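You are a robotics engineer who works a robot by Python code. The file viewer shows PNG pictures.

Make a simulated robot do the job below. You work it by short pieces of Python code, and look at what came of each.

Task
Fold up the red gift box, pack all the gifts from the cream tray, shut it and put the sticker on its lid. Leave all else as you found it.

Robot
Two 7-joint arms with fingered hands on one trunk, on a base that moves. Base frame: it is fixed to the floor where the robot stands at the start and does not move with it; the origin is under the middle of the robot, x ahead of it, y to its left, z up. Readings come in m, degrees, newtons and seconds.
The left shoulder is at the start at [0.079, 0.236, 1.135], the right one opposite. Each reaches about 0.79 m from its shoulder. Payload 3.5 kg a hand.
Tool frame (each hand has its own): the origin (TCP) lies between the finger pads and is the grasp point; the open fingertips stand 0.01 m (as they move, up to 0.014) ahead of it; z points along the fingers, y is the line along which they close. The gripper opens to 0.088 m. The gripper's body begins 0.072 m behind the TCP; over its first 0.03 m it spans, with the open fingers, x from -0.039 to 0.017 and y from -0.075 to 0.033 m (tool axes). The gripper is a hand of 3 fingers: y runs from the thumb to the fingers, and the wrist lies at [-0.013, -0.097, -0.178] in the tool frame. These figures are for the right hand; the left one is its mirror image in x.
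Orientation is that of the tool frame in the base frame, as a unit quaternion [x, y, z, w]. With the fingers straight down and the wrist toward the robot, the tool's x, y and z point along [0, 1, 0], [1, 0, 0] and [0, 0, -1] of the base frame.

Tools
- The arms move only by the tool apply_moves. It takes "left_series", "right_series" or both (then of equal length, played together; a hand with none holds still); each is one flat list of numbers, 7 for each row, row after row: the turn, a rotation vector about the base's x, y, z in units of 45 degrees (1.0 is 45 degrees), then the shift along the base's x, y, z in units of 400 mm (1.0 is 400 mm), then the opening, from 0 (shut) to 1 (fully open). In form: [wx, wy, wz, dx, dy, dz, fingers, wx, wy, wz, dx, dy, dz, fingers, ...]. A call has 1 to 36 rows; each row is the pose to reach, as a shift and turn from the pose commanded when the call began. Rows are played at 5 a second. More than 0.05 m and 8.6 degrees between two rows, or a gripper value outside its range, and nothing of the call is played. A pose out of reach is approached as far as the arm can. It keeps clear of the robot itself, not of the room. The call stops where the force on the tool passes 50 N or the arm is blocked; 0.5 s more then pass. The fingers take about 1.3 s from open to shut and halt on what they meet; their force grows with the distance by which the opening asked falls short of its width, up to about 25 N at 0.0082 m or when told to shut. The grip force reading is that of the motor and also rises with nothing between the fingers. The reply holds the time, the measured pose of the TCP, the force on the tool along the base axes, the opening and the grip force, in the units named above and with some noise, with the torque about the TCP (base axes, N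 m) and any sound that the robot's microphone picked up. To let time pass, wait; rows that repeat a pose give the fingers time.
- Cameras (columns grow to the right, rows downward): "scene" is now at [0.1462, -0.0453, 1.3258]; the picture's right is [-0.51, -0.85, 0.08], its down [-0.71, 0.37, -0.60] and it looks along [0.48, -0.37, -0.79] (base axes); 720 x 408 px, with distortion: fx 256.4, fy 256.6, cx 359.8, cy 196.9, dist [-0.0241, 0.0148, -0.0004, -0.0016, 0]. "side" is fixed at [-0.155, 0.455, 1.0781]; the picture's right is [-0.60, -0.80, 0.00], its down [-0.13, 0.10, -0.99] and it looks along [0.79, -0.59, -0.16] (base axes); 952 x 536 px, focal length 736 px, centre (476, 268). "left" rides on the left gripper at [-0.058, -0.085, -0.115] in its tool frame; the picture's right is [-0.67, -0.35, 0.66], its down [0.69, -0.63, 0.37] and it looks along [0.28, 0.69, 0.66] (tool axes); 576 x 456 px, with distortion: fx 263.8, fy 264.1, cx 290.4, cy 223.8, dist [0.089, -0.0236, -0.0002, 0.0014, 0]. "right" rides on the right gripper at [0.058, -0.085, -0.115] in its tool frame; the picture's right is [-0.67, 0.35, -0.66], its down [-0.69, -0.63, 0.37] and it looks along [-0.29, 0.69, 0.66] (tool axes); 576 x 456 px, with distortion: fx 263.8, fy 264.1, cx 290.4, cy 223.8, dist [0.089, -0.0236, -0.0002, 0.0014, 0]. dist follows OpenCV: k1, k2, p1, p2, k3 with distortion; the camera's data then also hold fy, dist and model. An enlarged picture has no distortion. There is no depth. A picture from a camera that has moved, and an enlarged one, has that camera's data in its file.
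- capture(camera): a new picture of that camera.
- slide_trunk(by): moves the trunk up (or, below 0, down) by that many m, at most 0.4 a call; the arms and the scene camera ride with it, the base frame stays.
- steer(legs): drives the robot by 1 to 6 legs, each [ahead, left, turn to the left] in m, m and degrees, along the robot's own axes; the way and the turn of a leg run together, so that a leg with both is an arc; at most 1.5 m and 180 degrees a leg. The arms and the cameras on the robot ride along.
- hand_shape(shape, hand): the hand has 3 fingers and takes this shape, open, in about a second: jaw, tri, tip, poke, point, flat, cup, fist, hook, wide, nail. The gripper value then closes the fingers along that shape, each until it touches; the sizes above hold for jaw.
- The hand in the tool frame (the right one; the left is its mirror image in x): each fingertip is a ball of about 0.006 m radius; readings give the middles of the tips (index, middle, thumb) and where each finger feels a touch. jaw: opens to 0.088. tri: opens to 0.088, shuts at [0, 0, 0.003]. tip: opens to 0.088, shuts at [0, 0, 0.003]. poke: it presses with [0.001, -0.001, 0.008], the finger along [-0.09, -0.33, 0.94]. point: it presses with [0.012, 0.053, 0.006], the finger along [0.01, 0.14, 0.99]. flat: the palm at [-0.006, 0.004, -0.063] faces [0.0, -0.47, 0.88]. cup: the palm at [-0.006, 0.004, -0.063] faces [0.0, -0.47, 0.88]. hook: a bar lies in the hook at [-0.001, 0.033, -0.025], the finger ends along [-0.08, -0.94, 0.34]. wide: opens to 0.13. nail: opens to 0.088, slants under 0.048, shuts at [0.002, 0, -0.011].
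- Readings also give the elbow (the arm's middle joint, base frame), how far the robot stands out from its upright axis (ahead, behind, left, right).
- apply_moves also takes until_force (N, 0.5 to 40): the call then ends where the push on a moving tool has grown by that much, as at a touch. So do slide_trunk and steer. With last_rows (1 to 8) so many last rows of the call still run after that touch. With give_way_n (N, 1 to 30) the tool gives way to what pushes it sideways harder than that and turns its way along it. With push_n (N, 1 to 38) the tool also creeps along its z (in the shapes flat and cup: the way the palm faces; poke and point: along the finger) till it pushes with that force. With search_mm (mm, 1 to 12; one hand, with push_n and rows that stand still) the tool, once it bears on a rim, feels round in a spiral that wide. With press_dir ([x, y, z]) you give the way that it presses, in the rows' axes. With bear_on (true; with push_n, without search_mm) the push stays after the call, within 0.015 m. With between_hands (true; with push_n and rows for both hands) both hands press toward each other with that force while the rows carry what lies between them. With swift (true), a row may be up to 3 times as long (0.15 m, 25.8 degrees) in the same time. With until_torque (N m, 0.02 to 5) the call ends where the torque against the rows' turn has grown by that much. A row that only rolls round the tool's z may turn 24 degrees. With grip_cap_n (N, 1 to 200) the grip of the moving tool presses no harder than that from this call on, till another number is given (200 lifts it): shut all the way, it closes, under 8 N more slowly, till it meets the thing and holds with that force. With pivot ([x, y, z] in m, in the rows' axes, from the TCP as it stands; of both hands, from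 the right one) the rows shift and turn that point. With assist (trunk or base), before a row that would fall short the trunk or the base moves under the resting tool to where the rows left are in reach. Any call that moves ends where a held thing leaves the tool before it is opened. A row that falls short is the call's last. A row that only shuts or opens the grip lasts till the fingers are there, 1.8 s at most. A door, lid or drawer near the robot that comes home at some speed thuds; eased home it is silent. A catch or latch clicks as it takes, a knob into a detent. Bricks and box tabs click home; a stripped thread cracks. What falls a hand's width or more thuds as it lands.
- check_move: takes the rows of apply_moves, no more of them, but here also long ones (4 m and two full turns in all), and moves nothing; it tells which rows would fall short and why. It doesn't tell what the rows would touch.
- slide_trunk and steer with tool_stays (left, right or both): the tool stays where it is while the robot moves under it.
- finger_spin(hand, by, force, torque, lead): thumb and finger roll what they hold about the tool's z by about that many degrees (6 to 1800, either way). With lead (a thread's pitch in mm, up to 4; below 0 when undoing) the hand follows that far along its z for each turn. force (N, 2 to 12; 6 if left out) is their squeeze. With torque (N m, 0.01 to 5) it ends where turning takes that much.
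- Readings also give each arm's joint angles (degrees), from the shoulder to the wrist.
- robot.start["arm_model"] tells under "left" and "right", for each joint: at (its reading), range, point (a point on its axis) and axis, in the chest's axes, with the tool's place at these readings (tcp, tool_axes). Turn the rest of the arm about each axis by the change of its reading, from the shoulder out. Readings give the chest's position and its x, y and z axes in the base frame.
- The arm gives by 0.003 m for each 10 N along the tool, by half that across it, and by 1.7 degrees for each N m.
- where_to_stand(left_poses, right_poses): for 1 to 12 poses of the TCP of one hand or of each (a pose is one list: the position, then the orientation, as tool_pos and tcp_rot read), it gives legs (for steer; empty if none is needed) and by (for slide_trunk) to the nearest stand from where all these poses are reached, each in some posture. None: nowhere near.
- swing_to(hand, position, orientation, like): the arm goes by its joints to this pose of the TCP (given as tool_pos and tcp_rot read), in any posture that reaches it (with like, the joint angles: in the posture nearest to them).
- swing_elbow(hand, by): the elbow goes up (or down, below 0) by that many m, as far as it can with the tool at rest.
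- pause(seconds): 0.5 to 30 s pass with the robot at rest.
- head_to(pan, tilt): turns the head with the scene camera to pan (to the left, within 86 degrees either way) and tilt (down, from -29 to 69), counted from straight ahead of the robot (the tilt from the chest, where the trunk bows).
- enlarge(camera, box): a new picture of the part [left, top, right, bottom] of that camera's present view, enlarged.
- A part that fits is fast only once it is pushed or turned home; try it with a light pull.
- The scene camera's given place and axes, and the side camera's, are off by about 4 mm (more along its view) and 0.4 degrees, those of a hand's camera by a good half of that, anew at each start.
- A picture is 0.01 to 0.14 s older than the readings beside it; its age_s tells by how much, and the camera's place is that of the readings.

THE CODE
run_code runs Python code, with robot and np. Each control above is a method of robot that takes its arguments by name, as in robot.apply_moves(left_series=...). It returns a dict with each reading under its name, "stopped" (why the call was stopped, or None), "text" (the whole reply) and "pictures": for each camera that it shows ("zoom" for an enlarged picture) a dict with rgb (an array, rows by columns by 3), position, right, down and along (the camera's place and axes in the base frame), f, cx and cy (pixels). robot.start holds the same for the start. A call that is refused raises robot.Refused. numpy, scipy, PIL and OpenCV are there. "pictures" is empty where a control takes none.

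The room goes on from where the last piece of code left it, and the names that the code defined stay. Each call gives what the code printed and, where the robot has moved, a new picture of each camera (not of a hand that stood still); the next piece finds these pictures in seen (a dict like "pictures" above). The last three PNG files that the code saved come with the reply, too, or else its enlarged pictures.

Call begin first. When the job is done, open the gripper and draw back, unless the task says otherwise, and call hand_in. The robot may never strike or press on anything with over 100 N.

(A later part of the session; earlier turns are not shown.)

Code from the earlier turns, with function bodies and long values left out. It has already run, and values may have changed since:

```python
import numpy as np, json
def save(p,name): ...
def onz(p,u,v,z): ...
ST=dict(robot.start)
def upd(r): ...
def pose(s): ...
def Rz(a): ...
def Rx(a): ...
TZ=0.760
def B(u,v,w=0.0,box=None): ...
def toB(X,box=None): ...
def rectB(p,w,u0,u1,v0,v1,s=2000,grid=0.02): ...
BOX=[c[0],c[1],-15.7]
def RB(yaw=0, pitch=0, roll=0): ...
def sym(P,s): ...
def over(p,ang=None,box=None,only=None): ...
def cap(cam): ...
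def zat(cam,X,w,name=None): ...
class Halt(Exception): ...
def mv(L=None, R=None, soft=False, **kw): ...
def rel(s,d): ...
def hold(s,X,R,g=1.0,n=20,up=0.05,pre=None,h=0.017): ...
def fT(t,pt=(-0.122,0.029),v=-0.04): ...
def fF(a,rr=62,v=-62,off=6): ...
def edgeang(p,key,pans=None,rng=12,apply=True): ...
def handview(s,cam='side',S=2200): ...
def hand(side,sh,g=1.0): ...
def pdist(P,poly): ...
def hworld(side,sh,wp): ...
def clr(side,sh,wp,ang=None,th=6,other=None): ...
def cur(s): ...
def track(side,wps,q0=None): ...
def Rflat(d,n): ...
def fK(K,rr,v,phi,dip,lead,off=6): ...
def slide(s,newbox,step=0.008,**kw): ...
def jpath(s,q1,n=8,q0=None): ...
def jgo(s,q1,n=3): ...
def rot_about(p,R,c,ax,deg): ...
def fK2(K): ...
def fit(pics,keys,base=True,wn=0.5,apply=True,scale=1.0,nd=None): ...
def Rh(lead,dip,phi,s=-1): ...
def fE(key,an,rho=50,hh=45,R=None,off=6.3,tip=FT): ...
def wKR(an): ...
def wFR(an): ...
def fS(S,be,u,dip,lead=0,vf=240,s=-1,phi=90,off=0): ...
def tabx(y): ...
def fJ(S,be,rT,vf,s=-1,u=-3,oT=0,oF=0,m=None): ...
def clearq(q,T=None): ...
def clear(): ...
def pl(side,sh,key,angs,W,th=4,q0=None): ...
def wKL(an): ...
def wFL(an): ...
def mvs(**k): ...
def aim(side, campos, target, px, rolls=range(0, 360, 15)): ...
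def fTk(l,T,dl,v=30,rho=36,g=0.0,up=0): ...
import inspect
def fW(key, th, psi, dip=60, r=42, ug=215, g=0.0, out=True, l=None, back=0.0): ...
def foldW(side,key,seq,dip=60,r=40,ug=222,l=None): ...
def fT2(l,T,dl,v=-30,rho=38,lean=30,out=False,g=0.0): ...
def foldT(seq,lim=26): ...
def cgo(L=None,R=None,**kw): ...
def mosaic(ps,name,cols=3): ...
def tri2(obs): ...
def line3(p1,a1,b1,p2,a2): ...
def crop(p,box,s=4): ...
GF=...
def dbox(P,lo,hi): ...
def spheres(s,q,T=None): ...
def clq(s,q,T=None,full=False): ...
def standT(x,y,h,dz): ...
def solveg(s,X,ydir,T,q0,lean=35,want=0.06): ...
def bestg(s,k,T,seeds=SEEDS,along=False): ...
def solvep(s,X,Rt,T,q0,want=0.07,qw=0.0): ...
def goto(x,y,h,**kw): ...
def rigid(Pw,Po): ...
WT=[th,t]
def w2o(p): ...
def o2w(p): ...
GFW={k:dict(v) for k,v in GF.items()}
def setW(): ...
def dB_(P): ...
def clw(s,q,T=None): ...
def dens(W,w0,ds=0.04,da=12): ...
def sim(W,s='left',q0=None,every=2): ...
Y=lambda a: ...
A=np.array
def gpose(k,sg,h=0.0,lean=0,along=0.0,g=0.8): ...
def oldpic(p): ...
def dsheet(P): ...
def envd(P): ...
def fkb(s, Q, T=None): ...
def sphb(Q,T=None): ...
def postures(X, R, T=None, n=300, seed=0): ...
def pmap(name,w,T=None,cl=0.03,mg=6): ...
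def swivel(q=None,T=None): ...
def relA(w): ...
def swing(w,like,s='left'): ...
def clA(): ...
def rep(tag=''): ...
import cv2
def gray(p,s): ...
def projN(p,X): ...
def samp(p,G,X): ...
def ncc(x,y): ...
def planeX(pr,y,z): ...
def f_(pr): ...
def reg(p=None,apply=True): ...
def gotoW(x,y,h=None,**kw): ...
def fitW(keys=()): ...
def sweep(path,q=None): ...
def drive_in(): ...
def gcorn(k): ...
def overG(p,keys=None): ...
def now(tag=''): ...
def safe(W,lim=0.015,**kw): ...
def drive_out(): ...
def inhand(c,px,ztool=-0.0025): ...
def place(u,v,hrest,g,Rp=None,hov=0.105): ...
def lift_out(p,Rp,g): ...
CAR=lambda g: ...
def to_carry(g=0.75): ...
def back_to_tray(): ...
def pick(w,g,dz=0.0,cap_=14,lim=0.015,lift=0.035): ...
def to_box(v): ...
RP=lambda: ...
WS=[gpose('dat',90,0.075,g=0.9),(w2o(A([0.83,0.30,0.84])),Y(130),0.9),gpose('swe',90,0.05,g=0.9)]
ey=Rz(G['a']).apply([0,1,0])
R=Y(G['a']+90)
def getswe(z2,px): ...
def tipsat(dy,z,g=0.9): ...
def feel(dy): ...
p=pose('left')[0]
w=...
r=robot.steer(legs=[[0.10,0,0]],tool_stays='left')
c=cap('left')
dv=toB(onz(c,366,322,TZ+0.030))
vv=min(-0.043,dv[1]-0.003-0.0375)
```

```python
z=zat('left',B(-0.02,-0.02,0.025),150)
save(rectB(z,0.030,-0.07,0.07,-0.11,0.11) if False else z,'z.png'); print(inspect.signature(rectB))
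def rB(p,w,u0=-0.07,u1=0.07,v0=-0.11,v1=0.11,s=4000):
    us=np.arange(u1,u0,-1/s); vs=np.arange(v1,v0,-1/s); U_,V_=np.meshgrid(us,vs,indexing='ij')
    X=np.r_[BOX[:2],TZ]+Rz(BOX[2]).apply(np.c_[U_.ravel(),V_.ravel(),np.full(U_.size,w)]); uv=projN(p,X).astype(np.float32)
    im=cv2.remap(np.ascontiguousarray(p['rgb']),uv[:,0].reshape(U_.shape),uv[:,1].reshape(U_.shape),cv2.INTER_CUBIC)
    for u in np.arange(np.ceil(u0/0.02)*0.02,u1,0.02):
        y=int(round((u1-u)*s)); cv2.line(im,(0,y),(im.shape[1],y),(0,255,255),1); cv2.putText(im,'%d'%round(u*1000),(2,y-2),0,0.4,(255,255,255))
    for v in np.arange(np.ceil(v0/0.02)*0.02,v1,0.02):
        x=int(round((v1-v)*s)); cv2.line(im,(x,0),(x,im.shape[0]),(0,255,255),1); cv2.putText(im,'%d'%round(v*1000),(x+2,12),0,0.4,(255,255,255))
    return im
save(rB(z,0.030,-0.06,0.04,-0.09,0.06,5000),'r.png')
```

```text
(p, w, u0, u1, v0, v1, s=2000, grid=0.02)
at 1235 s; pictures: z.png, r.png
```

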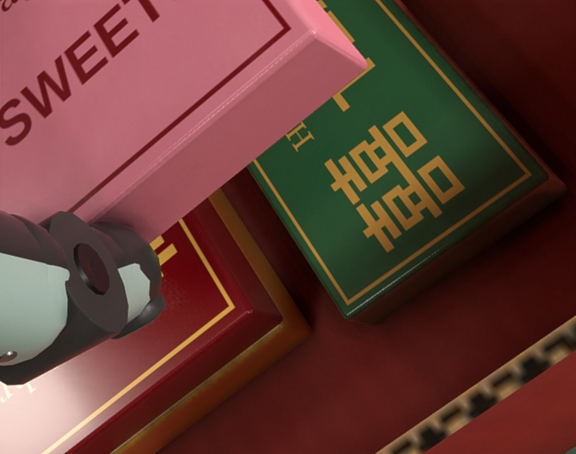

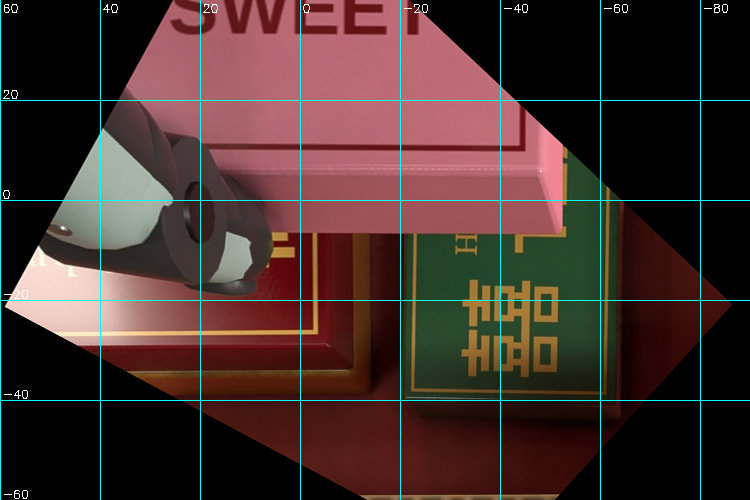

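```python
p=place(-0.003,-0.045,0.0313,0.66)
lift_out(p,RB(0),0.66); now()
cgo(L=[(B(-0.015,0.0,0.118),RB(0),0.8)],quiet=True)
c=cap('left'); z=zat('left',B(-0.01,-0.02,0.025),260)
mosaic([c,rB(z,0.033,-0.07,0.06,-0.11,0.11,3200)],'m.png',cols=2)
```

```text
STOPPED: stopped in row 5 (left hand): the force on the tool changed by as much as was asked; the commanded p
  > left_touch: [[-0.0048, 0.0262, 0.0029], [0.0089, 0.0259, 0.0024], [0.0, -0.027, 0.0012]]
L tips [[25, -47, 33], [25, -33, 34], [-33, -43, 32]] F [ 0.3 -1.4  1. ] op 0.0448 gf 14.2 q [-20, 101, -84, 89, 136, 36, 30] clr 0.49
True tcpB [ -3.4 -42.3  35. ] [0.2, -1.4, 1.0]
open 0.0575 [-0.5, 0.0, -0.1] [[-0.0048, 0.0262, 0.0029], [0.0089, 0.0259, 0.0024], [0.0, -0.027, 0.0012]]
 [-24, 115, -87, 101, 125, 39, 42] sw -27 0.018 lid fing tcpW [ 0.5945 -0.4154  0.8737] F [0.4, 0.5, -0.1] op 0.0575 gf 0.1
at 1244 s; pictures: scene, left, side, m.png
```

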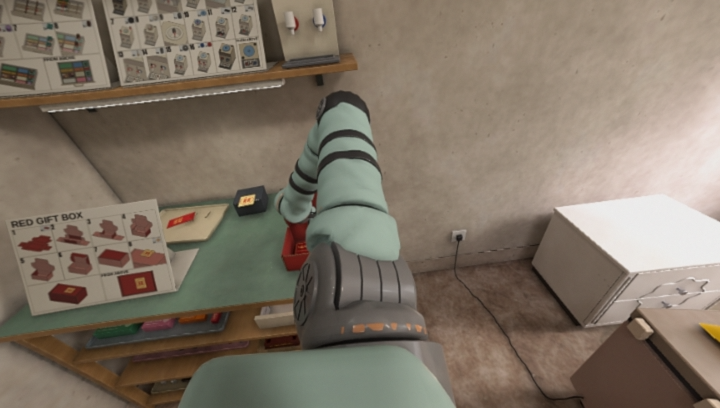

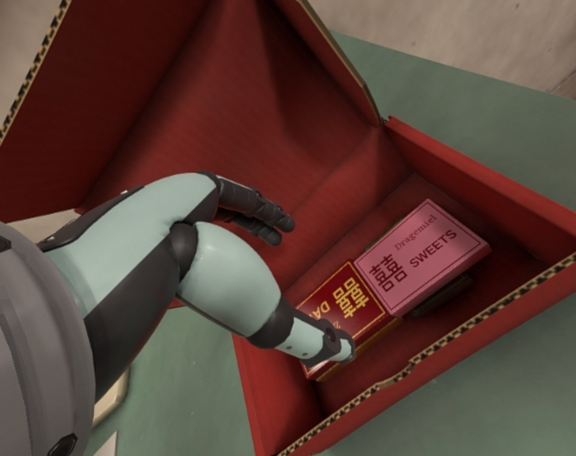

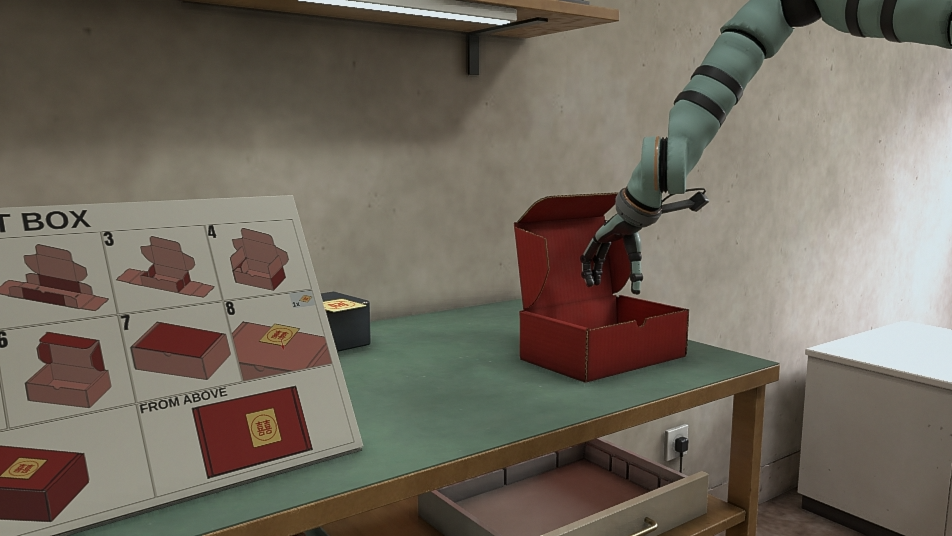

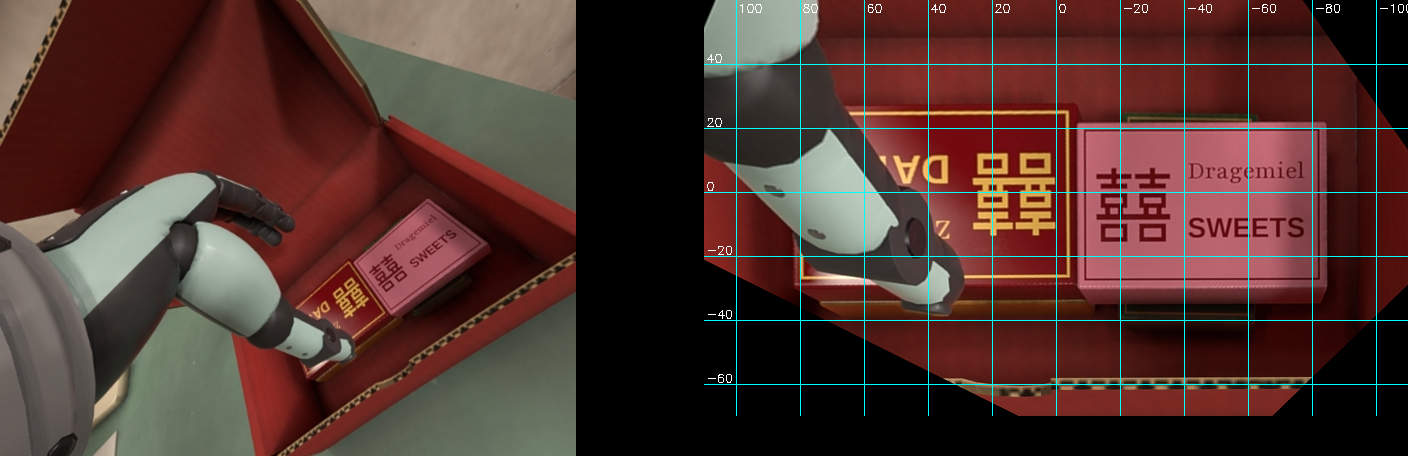

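```python
import inspect
r=robot.steer(legs=[[-0.10,0,0]],tool_stays='left'); upd(r); print(r['stopped']); reg()
to_carry()
print(swivel())
if swivel()>-39:
    upd(robot.swing_elbow(hand='left',by=-0.012))
print(swivel(),clA())
```

```text
None
reg ncc 0.96 shift mm [ 2.4 -2.6] rot -0.09
robot in world [-0.1231 -0.3605] -91.7
carry [-31, 102, -89, 75, 36, 96, -16] sw -36 0.025 shelf upper chest 1.1991
-36
-38 (np.float64(0.02760099861284547), 'shelf', 'upper')
at 1252 s; pictures: scene, right, left, side
```

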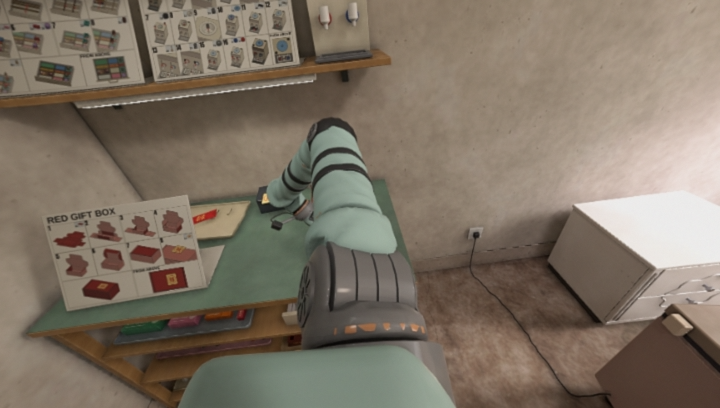

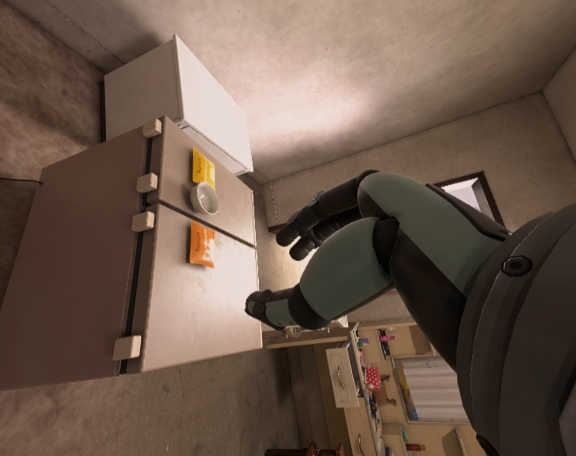

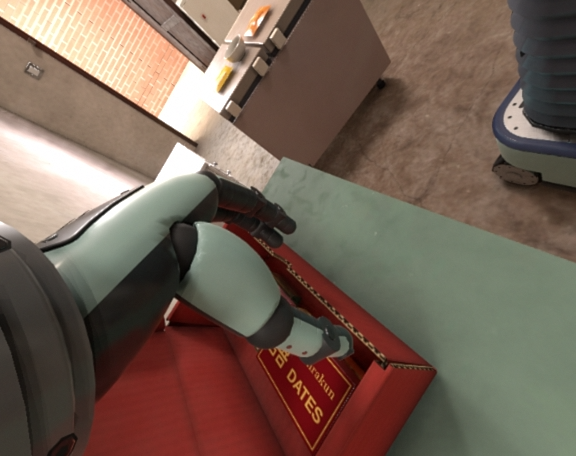

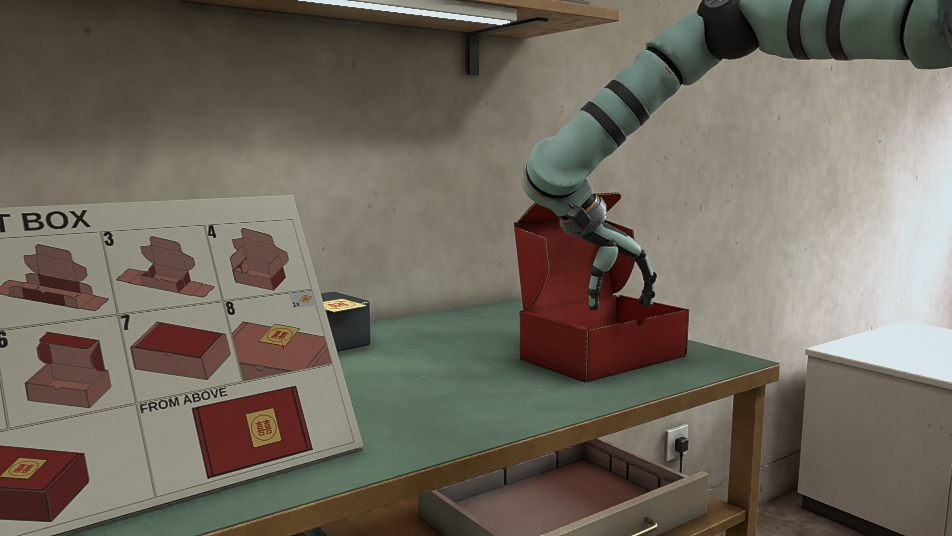

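```python
if swivel()>-39.5:
    upd(robot.swing_elbow(hand='left',by=-0.008))
print(swivel(),clA())
assert clA()[0]>0.015
back_to_tray()
now('at tray')
print(GF['env'],GFW['env'])
```

```text
-40 (np.float64(0.027643046133943194), 'shelf', 'upper')
None [-0.12, -0.1833, -95.5] None
None [0.0261, -0.1582, -95.5] None
None [0.1381, -0.153, -95.7] None
reg ncc 0.95 shift mm [-0.5 -2.6] rot -0.18
robot in world [ 0.1359 -0.1523] -91.63
None [0.1822, 0.0109, -96.2] None
reg ncc 0.99 shift mm [ 0.4 -1.1] rot -0.09
robot in world [0.1682 0.0148] -92.04
None [0.1981, 0.0843, -95.4] None
reg ncc 0.84 shift mm [ 0.3 -0.4] rot -0.16
robot in world [0.179  0.0884] -91.08
at tray [-14, 101, -110, 75, 37, 100, -19] sw -40 0.029 shelf upper tcpW [0.8213 0.1454 0.8694] F [-0.6, 1.1, 0.1] op 0.0662 gf 0.1
{'c': (np.float64(0.9313163593471002), np.float64(0.20530355379421153)), 'a': np.float64(99.47634579919107), 'L': 0.11, 'W': 0.058, 'H': 0.003} {'c': (0.901, 0.2643), 'a': 103.8, 'L': 0.11, 'W': 0.058, 'H': 0.003}
at 1262 s; pictures: scene, right, left, side
```

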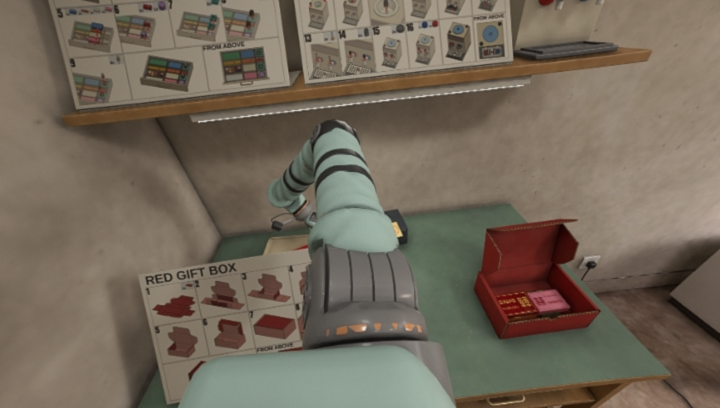

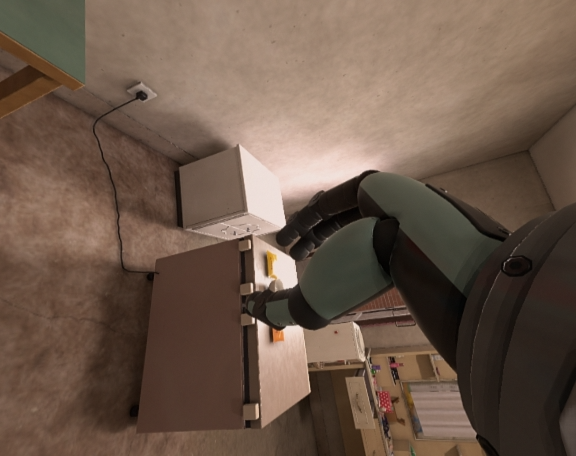

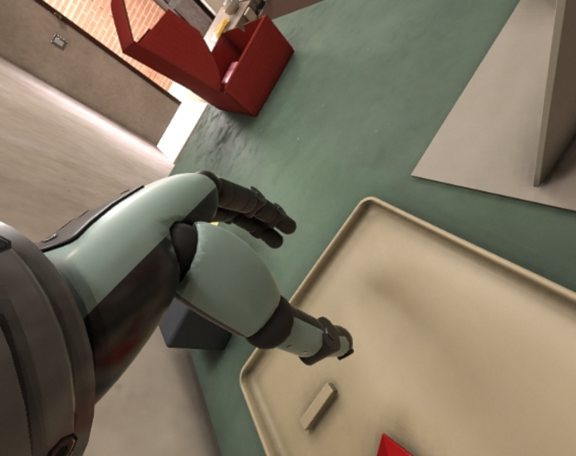

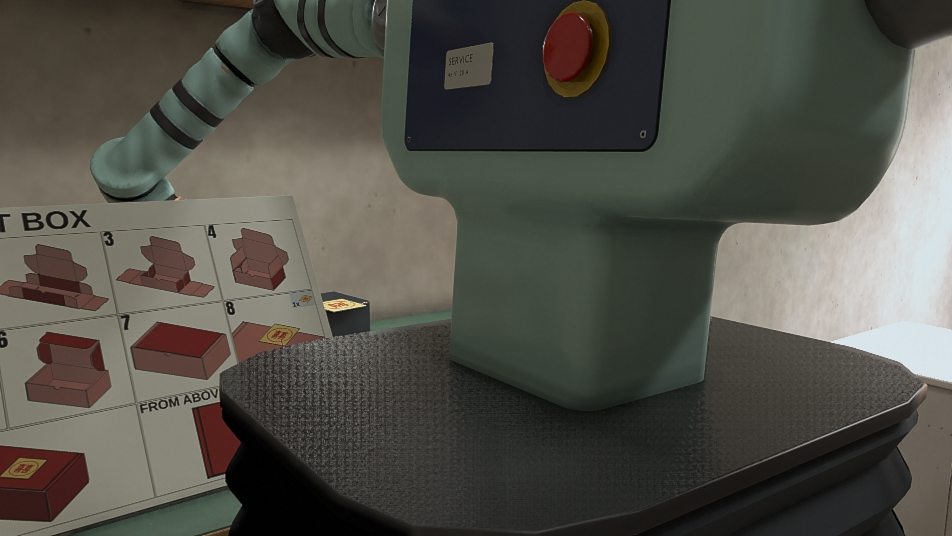

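```python
GFW['env']['c']=(0.898,0.2543); setW()
w=gpose('env',-90,0.06,g=0.85)
W=[(w2o([0.87,0.20,0.86]),Y(-65),0.85),w]
print(w[0],w[1].as_rotvec())
D=dens(W,tuple(pose('left')[:2])+(0,),0.03,10); tr=track('left',D)
for t in tr: print(t, clw('left',A(t[0],float)))
```

```text
[0.9276 0.1956 0.8347] [2.0304 2.3973 0.    ]
([-15, 101, -111, 76, 44, 99, -14], np.float64(0.0)) (np.float64(0.029070314040786194), 'shelf', 'upper')
([-16, 99, -112, 76, 50, 99, -9], np.float64(0.0)) (np.float64(0.033595174066380906), 'shelf', 'upper')
([-17, 98, -113, 76, 57, 98, -3], np.float64(0.0)) (np.float64(0.03590539104698788), 'shelf', 'upper')
([-18, 97, -114, 76, 64, 96, 4], np.float64(0.0)) (np.float64(0.038328918109057544), 'shelf', 'upper')
([-18, 96, -115, 77, 70, 93, 10], np.float64(0.0)) (np.float64(0.0412954181961982), 'shelf', 'upper')
([-17, 97, -115, 79, 77, 88, 16], np.float64(0.0)) (np.float64(0.03853574778205027), 'shelf', 'upper')
([-16, 97, -116, 82, 84, 83, 22], np.float64(0.0)) (np.float64(0.038735143464218275), 'shelf', 'upper')
([-15, 98, -116, 84, 90, 78, 28], np.float64(0.0)) (np.float64(0.03606900994471697), 'shelf', 'upper')
([-14, 98, -116, 86, 97, 72, 34], np.float64(0.0)) (np.float64(0.03641192836228424), 'shelf', 'upper')
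([-13, 99, -116, 88, 103, 65, 40], np.float64(0.0)) (np.float64(0.03385318335494718), 'shelf', 'upper')
([-11, 100, -115, 89, 110, 58, 46], np.float64(0.0)) (np.float64(0.03187264389912507), 'shelf', 'upper')
([-10, 100, -115, 89, 116, 50, 52], np.float64(0.0)) (np.float64(0.032118909885951424), 'shelf', 'upper')
([-9, 101, -115, 89, 123, 42, 58], np.float64(0.0)) (np.float64(0.029851507488485862), 'shelf', 'upper')
at 1262 s; pictures: none, as the robot has not moved
```

```python
safe([W[0]]); now('mid'); cE0=cap('left')
safe([W[1]]); now('hover'); cE1=cap('left')
save(np.hstack([overG(cE0,['env']),overG(cE1,['env'])]),'a.png')
```

```text
mid [-20, 95, -114, 75, 70, 93, 11] sw -50 0.042 shelf upper tcpW [0.8694 0.2009 0.8597] F [0.7, 0.3, 0.2] op 0.074 gf 0.0
hover [-12, 100, -112, 88, 122, 42, 59] sw -42 0.032 shelf upper tcpW [0.8967 0.2549 0.8332] F [0.0, 0.2, 0.1] op 0.074 gf 0.0
at 1269 s; pictures: scene, left, side, a.png
```

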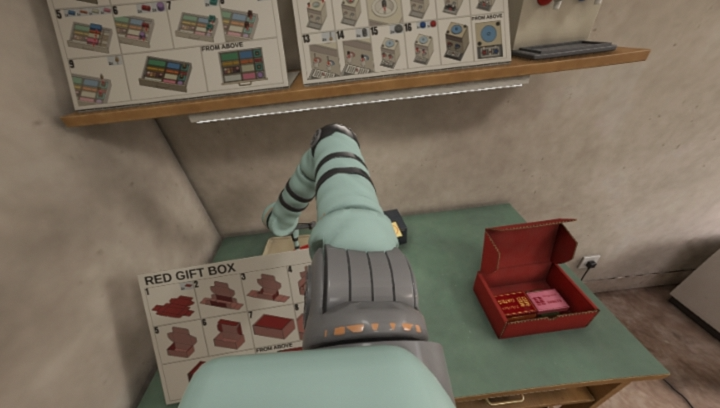

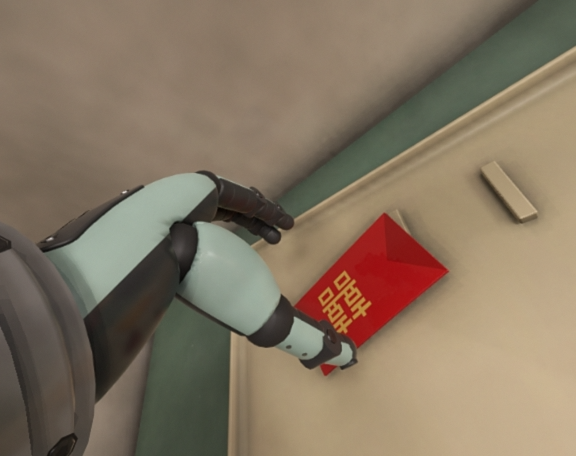

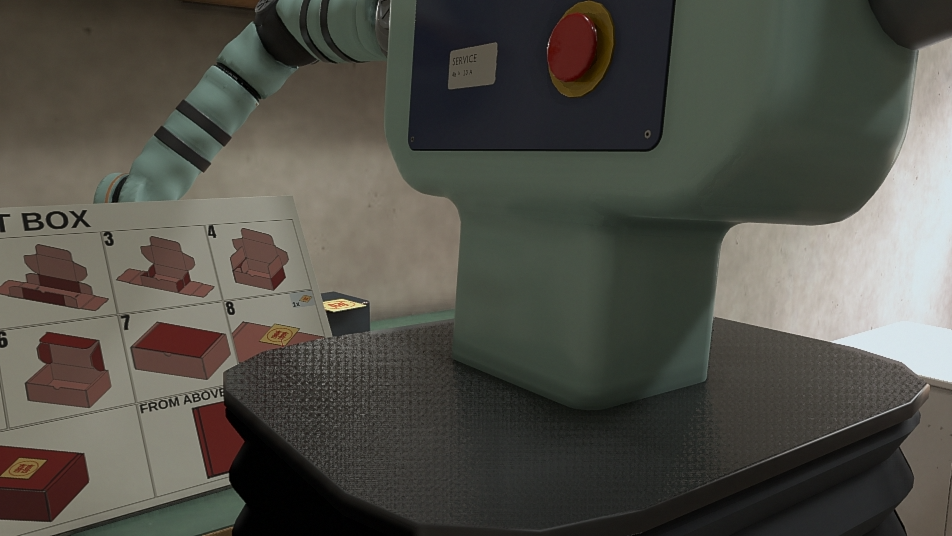

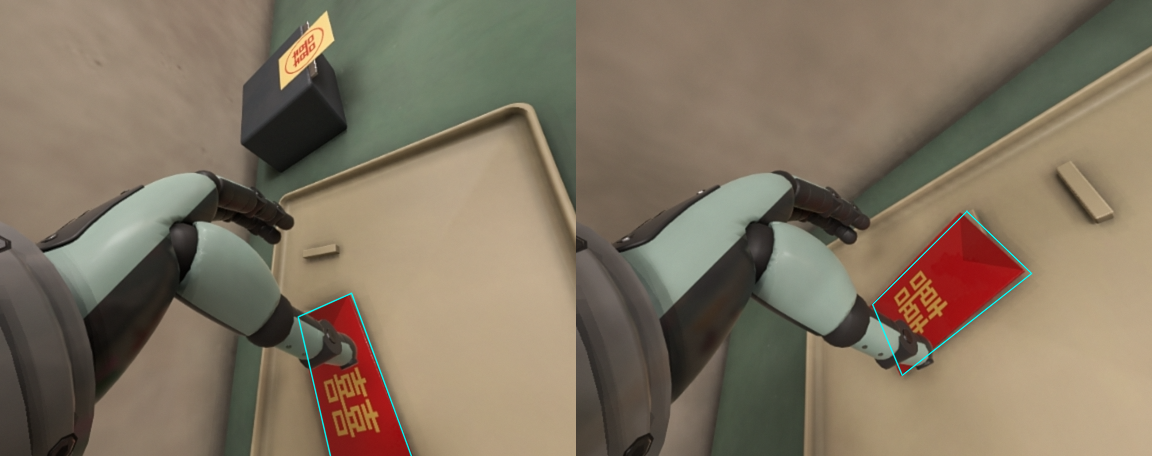

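```python
z=zat('left',np.r_[GF['env']['c'],0.772],260); save(overG(z,['env']),'a.png')
print(np.round(tri2([(cE1,(385,212)),(cE0,(298,318))])[0] if isinstance(tri2([(cE1,(385,212)),(cE0,(298,318))]),tuple) else tri2([(cE1,(385,212)),(cE0,(298,318))]),4))
print(tri2([(cE1,(449,271)),(cE0,(352,293))]))
for uv,zz in (((385,212),0.778),((449,271),0.778),((324,376),0.767),((330,200),0.778),((400,158),0.778),((500,97),0.778),((232,400),0.778)):
    print(uv,np.round(onz(cE1,uv[0],uv[1],zz),4))
print(gcorn('env'))
```

```text
[0.9633 0.1486 0.7814]
(array([0.9085, 0.1377, 0.7785]), np.float64(0.0016611808872212279))
(385, 212) [0.9668 0.1495 0.778 ]
(449, 271) [0.9103 0.1384 0.778 ]
(324, 376) [0.8898 0.2469 0.767 ]
(330, 200) [1.0097 0.1828 0.778 ]
(400, 158) [0.9997 0.1197 0.778 ]
(500, 97) [0.9906 0.0572 0.778 ]
(232, 400) [0.9    0.3338 0.778 ]
[[0.9652 0.1461 0.7672]
 [0.908  0.1365 0.7672]
 [0.8899 0.245  0.7672]
 [0.9471 0.2546 0.7672]]
at 1269 s; pictures: a.png
```

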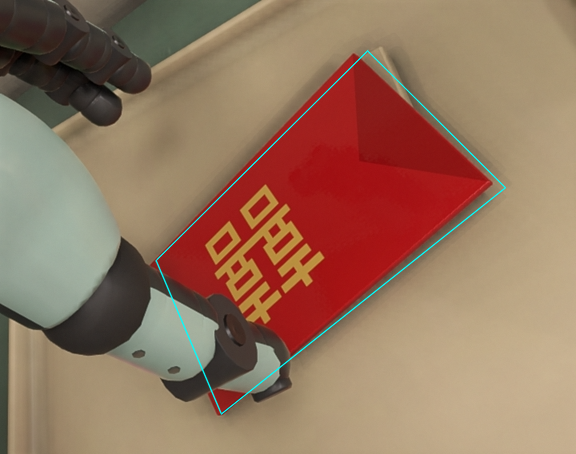

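```python
GF['env']['c']=(0.9283,0.1982); GF['env']['a']=100.8
print({k:v for k,v in ST.items() if k.startswith('left') and ('tip' in k or 'touch' in k)})
w=gpose('env',-90,0.0,along=-0.006,g=0.82)
X,R=w[0],w[1]
safe([(X+[0,0,0.022],R,0.82)]); now('hover')
c=cap('left'); 
r=mv(L=[(X+[0,0,-0.002],R,0.82)],soft=True,until_force=2.5,step=0.003,quiet=True)
now('down '+str(r['stopped'] is not None)); print(r.get('left_touch'), {k:v for k,v in ST.items() if k.startswith('left') and ('tip' in k)})
c2=cap('left'); save(np.hstack([overG(c,['env']),overG(c2,['env'])]),'a.png')
```

```text
{'left_fingertips': [[-0.0052, 0.0432, 0.0025], [0.0084, 0.043, 0.0043], [0.0, -0.0434, 0.0027]], 'left_touch': [[-0.0048, 0.0262, 0.0029], [0.0089, 0.0259, 0.0024], [0.0, -0.027, 0.0012]]}
hover [-8, 94, -114, 83, 127, 40, 58] sw -43 0.050 sheet fore tcpW [0.8986 0.2533 0.7956] F [0.5, 0.1, -0.1] op 0.0724 gf 0.0
STOPPED: stopped in row 8 (left hand): the force on the tool changed by as much as was asked; the commanded p
L tips [[328, 633, 12], [324, 647, 11], [245, 614, 14]] F [ 0.1  0.6 -0.4] op 0.0719 gf 0.0 q [-8, 90, -114, 79, 129, 40, 58] clr 0.07
down True [-8, 90, -114, 79, 129, 40, 58] sw -43 0.043 sheet fore tcpW [0.9002 0.2523 0.7751] F [0.2, 0.6, -0.4] op 0.0719 gf 0.0
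None {'left_fingertips': [[-0.0045, 0.042, 0.0029], [0.0097, 0.0413, 0.0038], [-0.0003, -0.0434, 0.0014]]}
at 1273 s; pictures: scene, left, side, a.png
```

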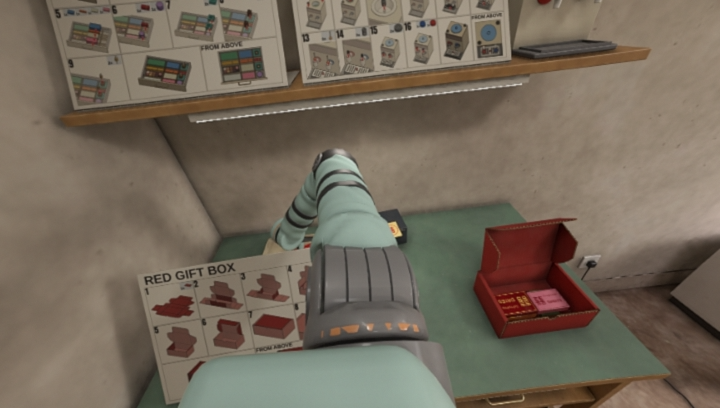

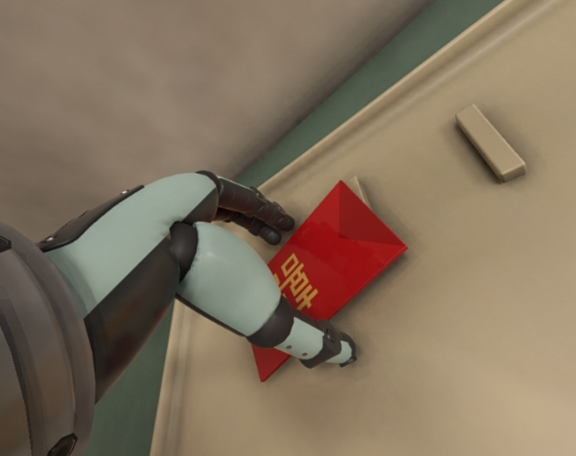

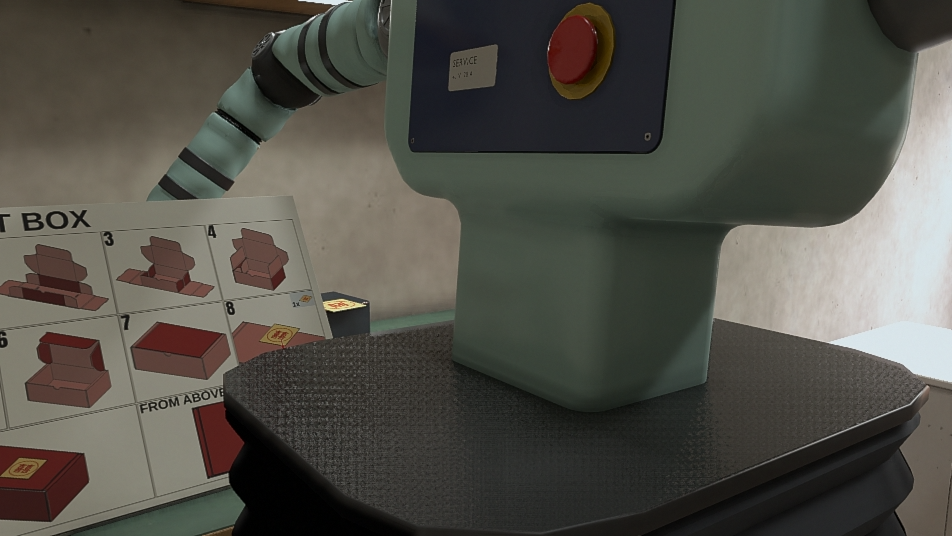

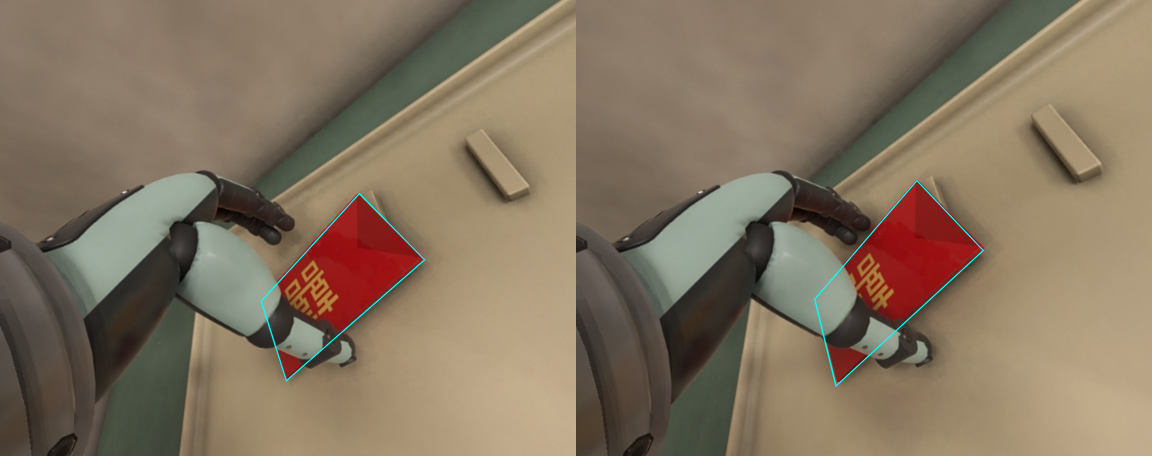

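```python
w=gpose('env',-90,0.0,along=-0.009,g=0.82)
X=w[0].copy(); X[2]=0.7746; R=w[1]*Rx(-1.3)
try: mv(L=[(X,R,0.82)],minrows=2,quiet=True)
except Halt as e: print(e)
now('level')
mv(L=[(X,R,0.0)],minrows=4,hold=3,grip_cap_n=7,quiet=True); now('shut'); print(ST['left_fingertips'],ST.get('left_touch'))
c=cap('left')
safe([(X+[0,0,0.03],R,0.0)],step=0.006); now('up'); print(ST['left_fingertips'],ST.get('left_touch'))
c2=cap('left'); save(np.hstack([c['rgb'],c2['rgb']]),'a.png')
```

```text
level [-7, 91, -114, 80, 132, 40, 55] sw -43 0.041 sheet fore tcpW [0.9018 0.2483 0.7753] F [0.8, 0.2, -0.3] op 0.0719 gf 0.1
shut [-7, 91, -114, 80, 132, 40, 55] sw -43 0.040 sheet fore tcpW [0.9002 0.2482 0.775 ] F [-0.8, 0.0, 1.0] op 0.054 gf 6.9
[[-0.0044, 0.0312, 0.0039], [0.0091, 0.0317, 0.002], [0.0, -0.0353, 0.0033]] [[-0.0044, 0.0278, 0.0045], [0.0094, 0.0276, 0.0033], [-0.0006, -0.0317, 0.0046]]
up [-8, 96, -114, 85, 130, 41, 55] sw -41 0.046 shelf upper tcpW [0.9011 0.2472 0.8049] F [-0.5, -0.4, 0.3] op 0.054 gf 6.8
[[-0.0054, 0.032, 0.0038], [0.0091, 0.0317, 0.002], [0.0, -0.0353, 0.0033]] [[-0.0045, 0.0284, 0.0037], [0.0089, 0.0283, 0.0028], [0.0008, -0.0298, 0.0029]]
at 1277 s; pictures: scene, left, side, a.png
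```

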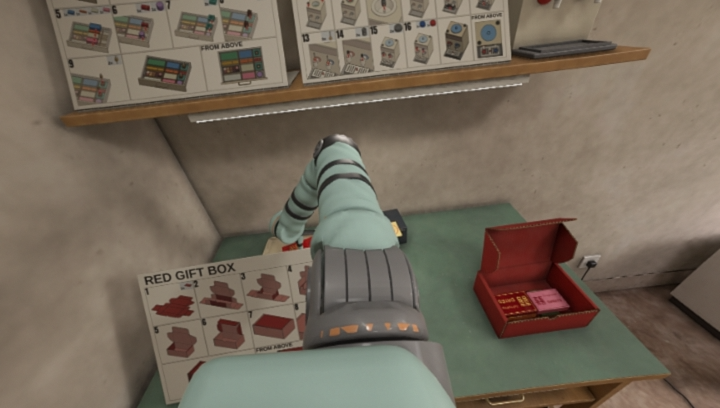

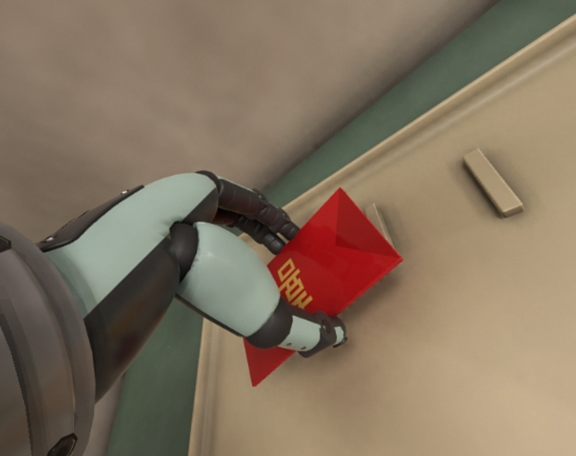

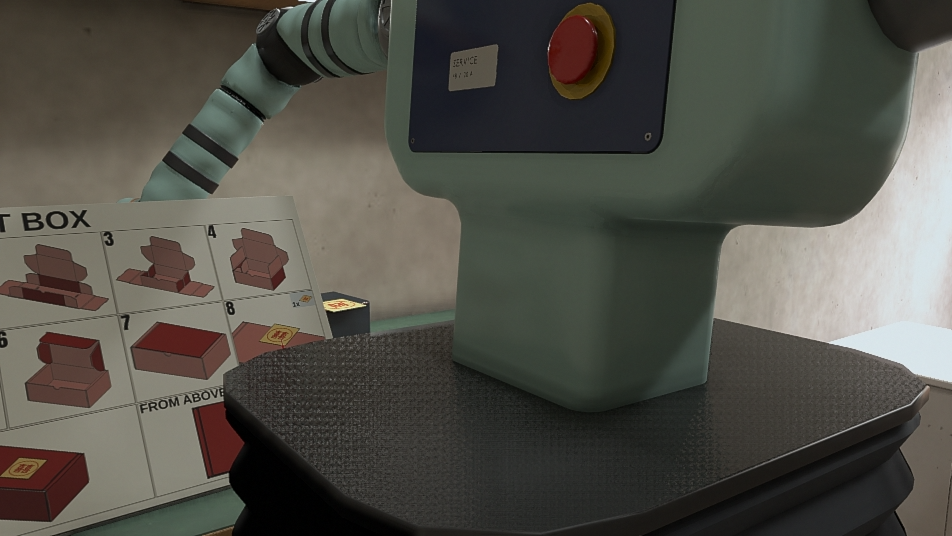

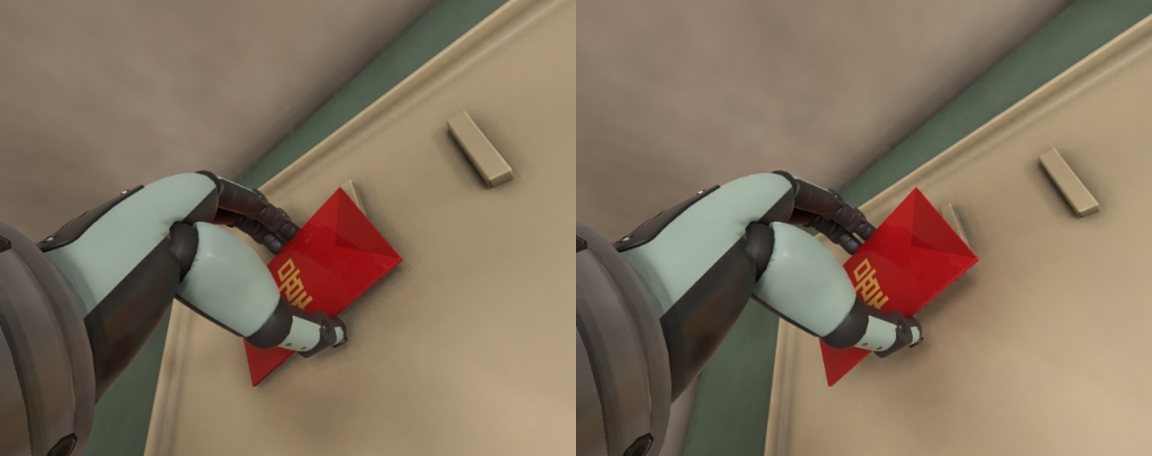

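```python
safe([(X+[0,0,0.06],R,0.0)],step=0.012)
safe([(w2o([0.87,0.20,0.86]),Y(-65),0.0)]); now('mid')
cS0=cap('left'); zS0=zat('left',w2o([0.885,-0.06,0.833]),130)
safe([CAR(0.0)]); now('carry'); cS1=cap('left')
save(np.hstack([cS0['rgb'],zS0['rgb'][:456,:576]]),'a.png'); print(swivel(),clA())
```

```text
mid [-21, 96, -111, 76, 70, 93, 11] sw -50 0.042 shelf upper tcpW [0.8697 0.1994 0.8598] F [0.3, -0.1, -0.4] op 0.0532 gf 6.3
carry [-18, 102, -105, 75, 36, 98, -18] sw -39 0.028 shelf upper tcpW [0.8232 0.1427 0.8703] F [0.7, -0.5, -0.1] op 0.0531 gf 7.0
Traceback (most recent call last):
  File "code199", line 6, in <module>
    save(np.hstack([cS0['rgb'],zS0['rgb'][:456,:576]]),'a.png'); print(swivel(),clA())
         ~~~~~~~~~^^^^^^^^^^^^^^^^^^^^^^^^^^^^^^^^^^^^
ValueError: all the input array dimensions except for the concatenation axis must match exactly, but along dimension 0, the array at index 0 has size 456 and the array at index 1 has size 454
at 1283 s; pictures: scene, left, side, 1369_zoom.png
```

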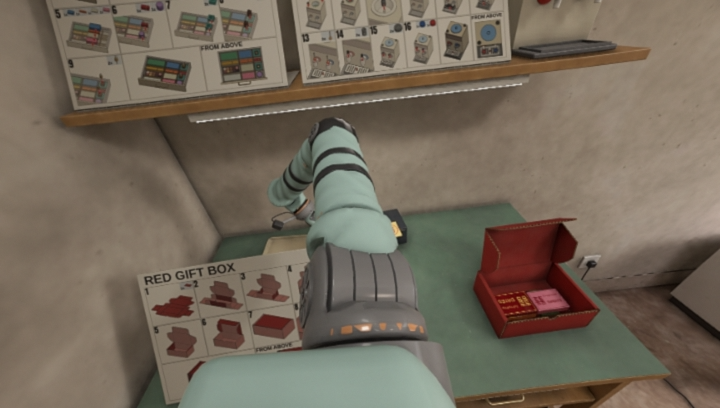

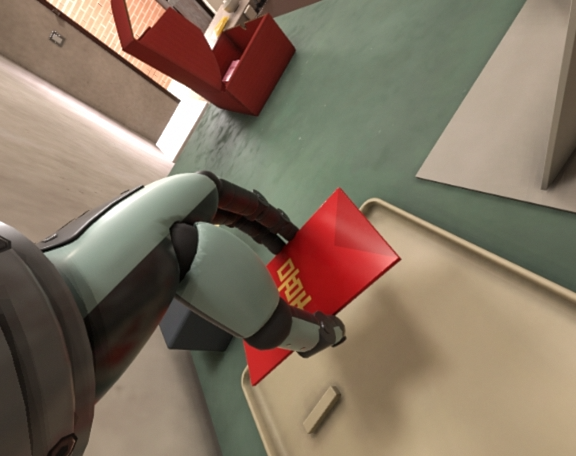

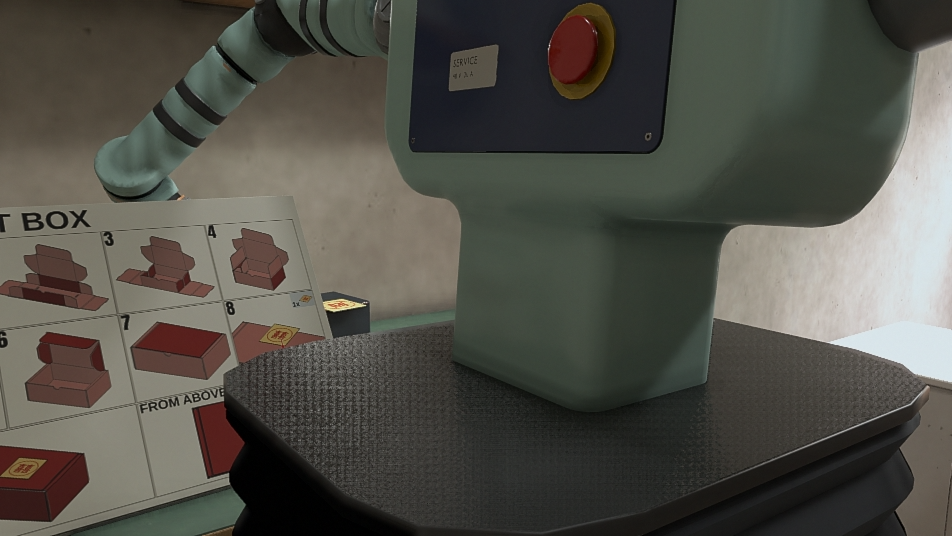

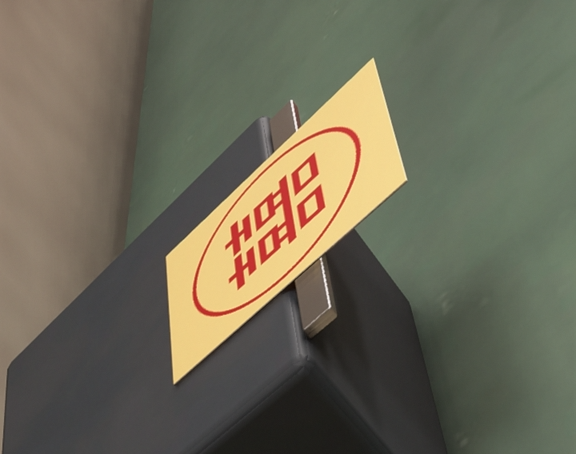

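```python
for uv in ((374,58),(408,180),(175,384),(166,257),(293,100),(334,312),(305,330),(268,116),(308,352)):
    X_=onz(zS0,uv[0],uv[1],0.833); print(uv,np.round(o2w(X_),4))
zS0W=[WT[0],A(WT[1]).copy()]
print(swivel(),clA())
if swivel()>-39: upd(robot.swing_elbow(hand='left',by=-0.008))
assert clA()[0]>0.015
drive_out()
c=to_box(0.0); fit([c],[],base=True,scale=0.5,apply=False)
```

```text
(374, 58) [ 0.8576 -0.0977  0.833 ]
(408, 180) [ 0.8511 -0.0374  0.833 ]
(175, 384) [ 0.9216 -0.0302  0.833 ]
(166, 257) [ 0.9284 -0.0907  0.833 ]
(293, 100) [ 0.883  -0.1119  0.833 ]
(334, 312) [ 0.8721 -0.0111  0.833 ]
(305, 330) [ 0.8802 -0.0125  0.833 ]
(268, 116) [ 0.8916 -0.1152  0.833 ]
(308, 352) [ 0.8795 -0.004   0.833 ]
-39 (np.float64(0.02894089438332431), 'shelf', 'upper')
None [0.1768, 0.0079, -96.0] None
None [0.1355, -0.1533, -96.1] None
None [0.0174, -0.1571, -95.9] None
None [-0.1169, -0.1835, -95.6] None
None [-0.1338, -0.3381, -96.2] None
reg ncc 0.97 shift mm [ 2.1 -1.6] rot -0.06
robot in world [-0.1216 -0.3572] -91.81
 [-10, 118, -90, 104, 143, 31, 26] sw -15 0.023 lid fing tcpW [ 0.5928 -0.3697  0.8674] F [0.0, -0.4, -0.3] op 0.0549 gf 7.1
box [ 0.5897 -0.4084 -4.7875] {}
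at 1296 s; pictures: scene, right, left, side, a.png
```

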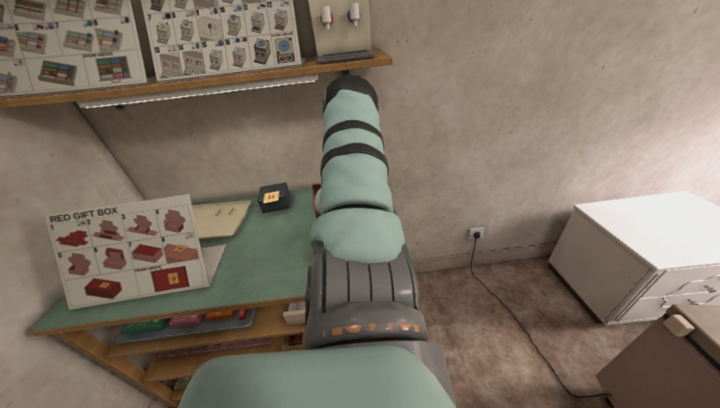

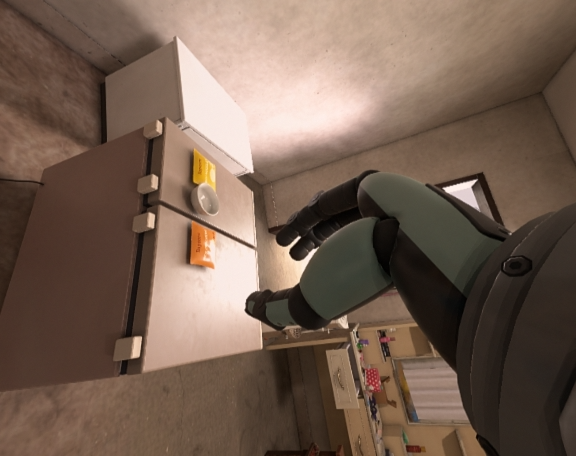

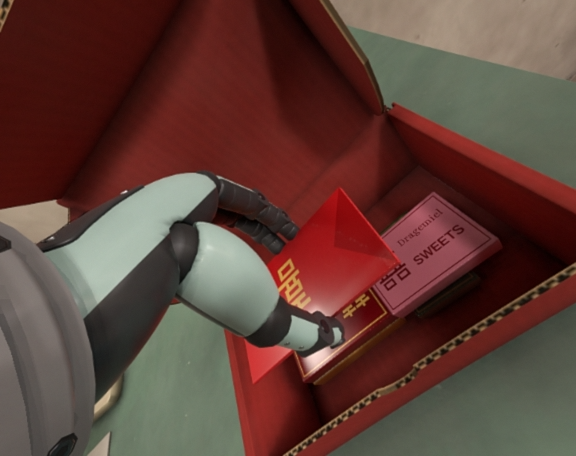

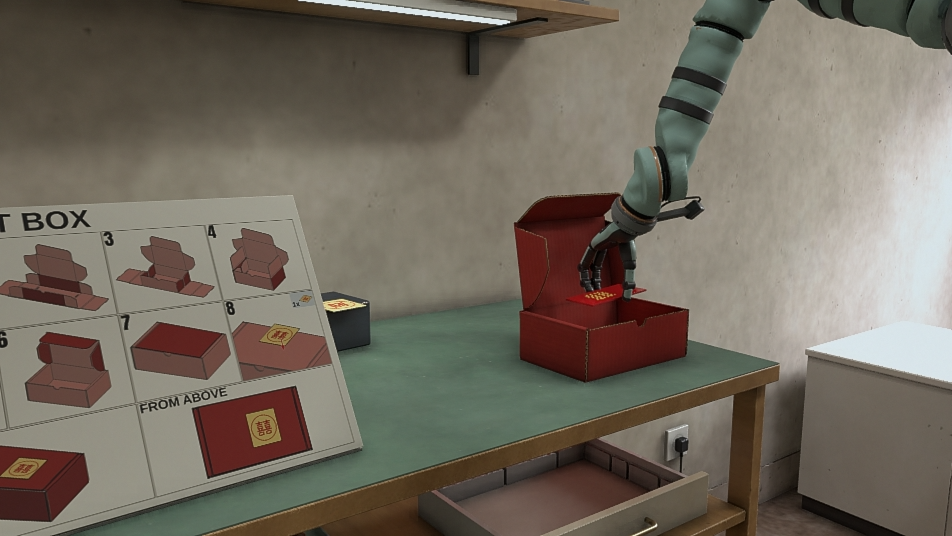

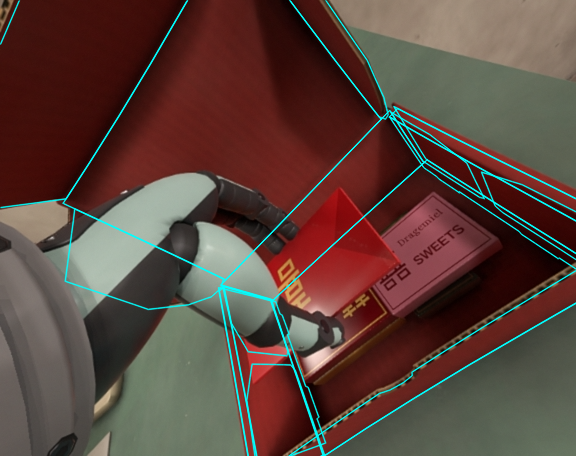

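```python
Rp=RB(0)*Rx(-1.3)
p=place(-0.002,-0.008,0.043,0.78,Rp)
lift_out(p,Rp,0.78); now('out')
c=cap('left'); save(rB(c,0.036,-0.08,0.08,-0.12,0.12,4) if False else c['rgb'],'a.png')
```

```text
False tcpB [-2.3 -7.5 40.5] [-0.8, 0.4, 0.3]
open 0.0678 [0.5, -0.2, -0.2] [[-0.0053, 0.0288, 0.0038], [0.0089, 0.028, 0.0036], [0.0009, -0.0293, 0.0026]]
out [-10, 119, -88, 105, 146, 32, 23] sw -14 0.019 lid fing tcpW [ 0.594  -0.3766  0.8759] F [-0.2, 0.2, -0.2] op 0.0678 gf 0.1
at 1303 s; pictures: scene, left, side, a.png
```

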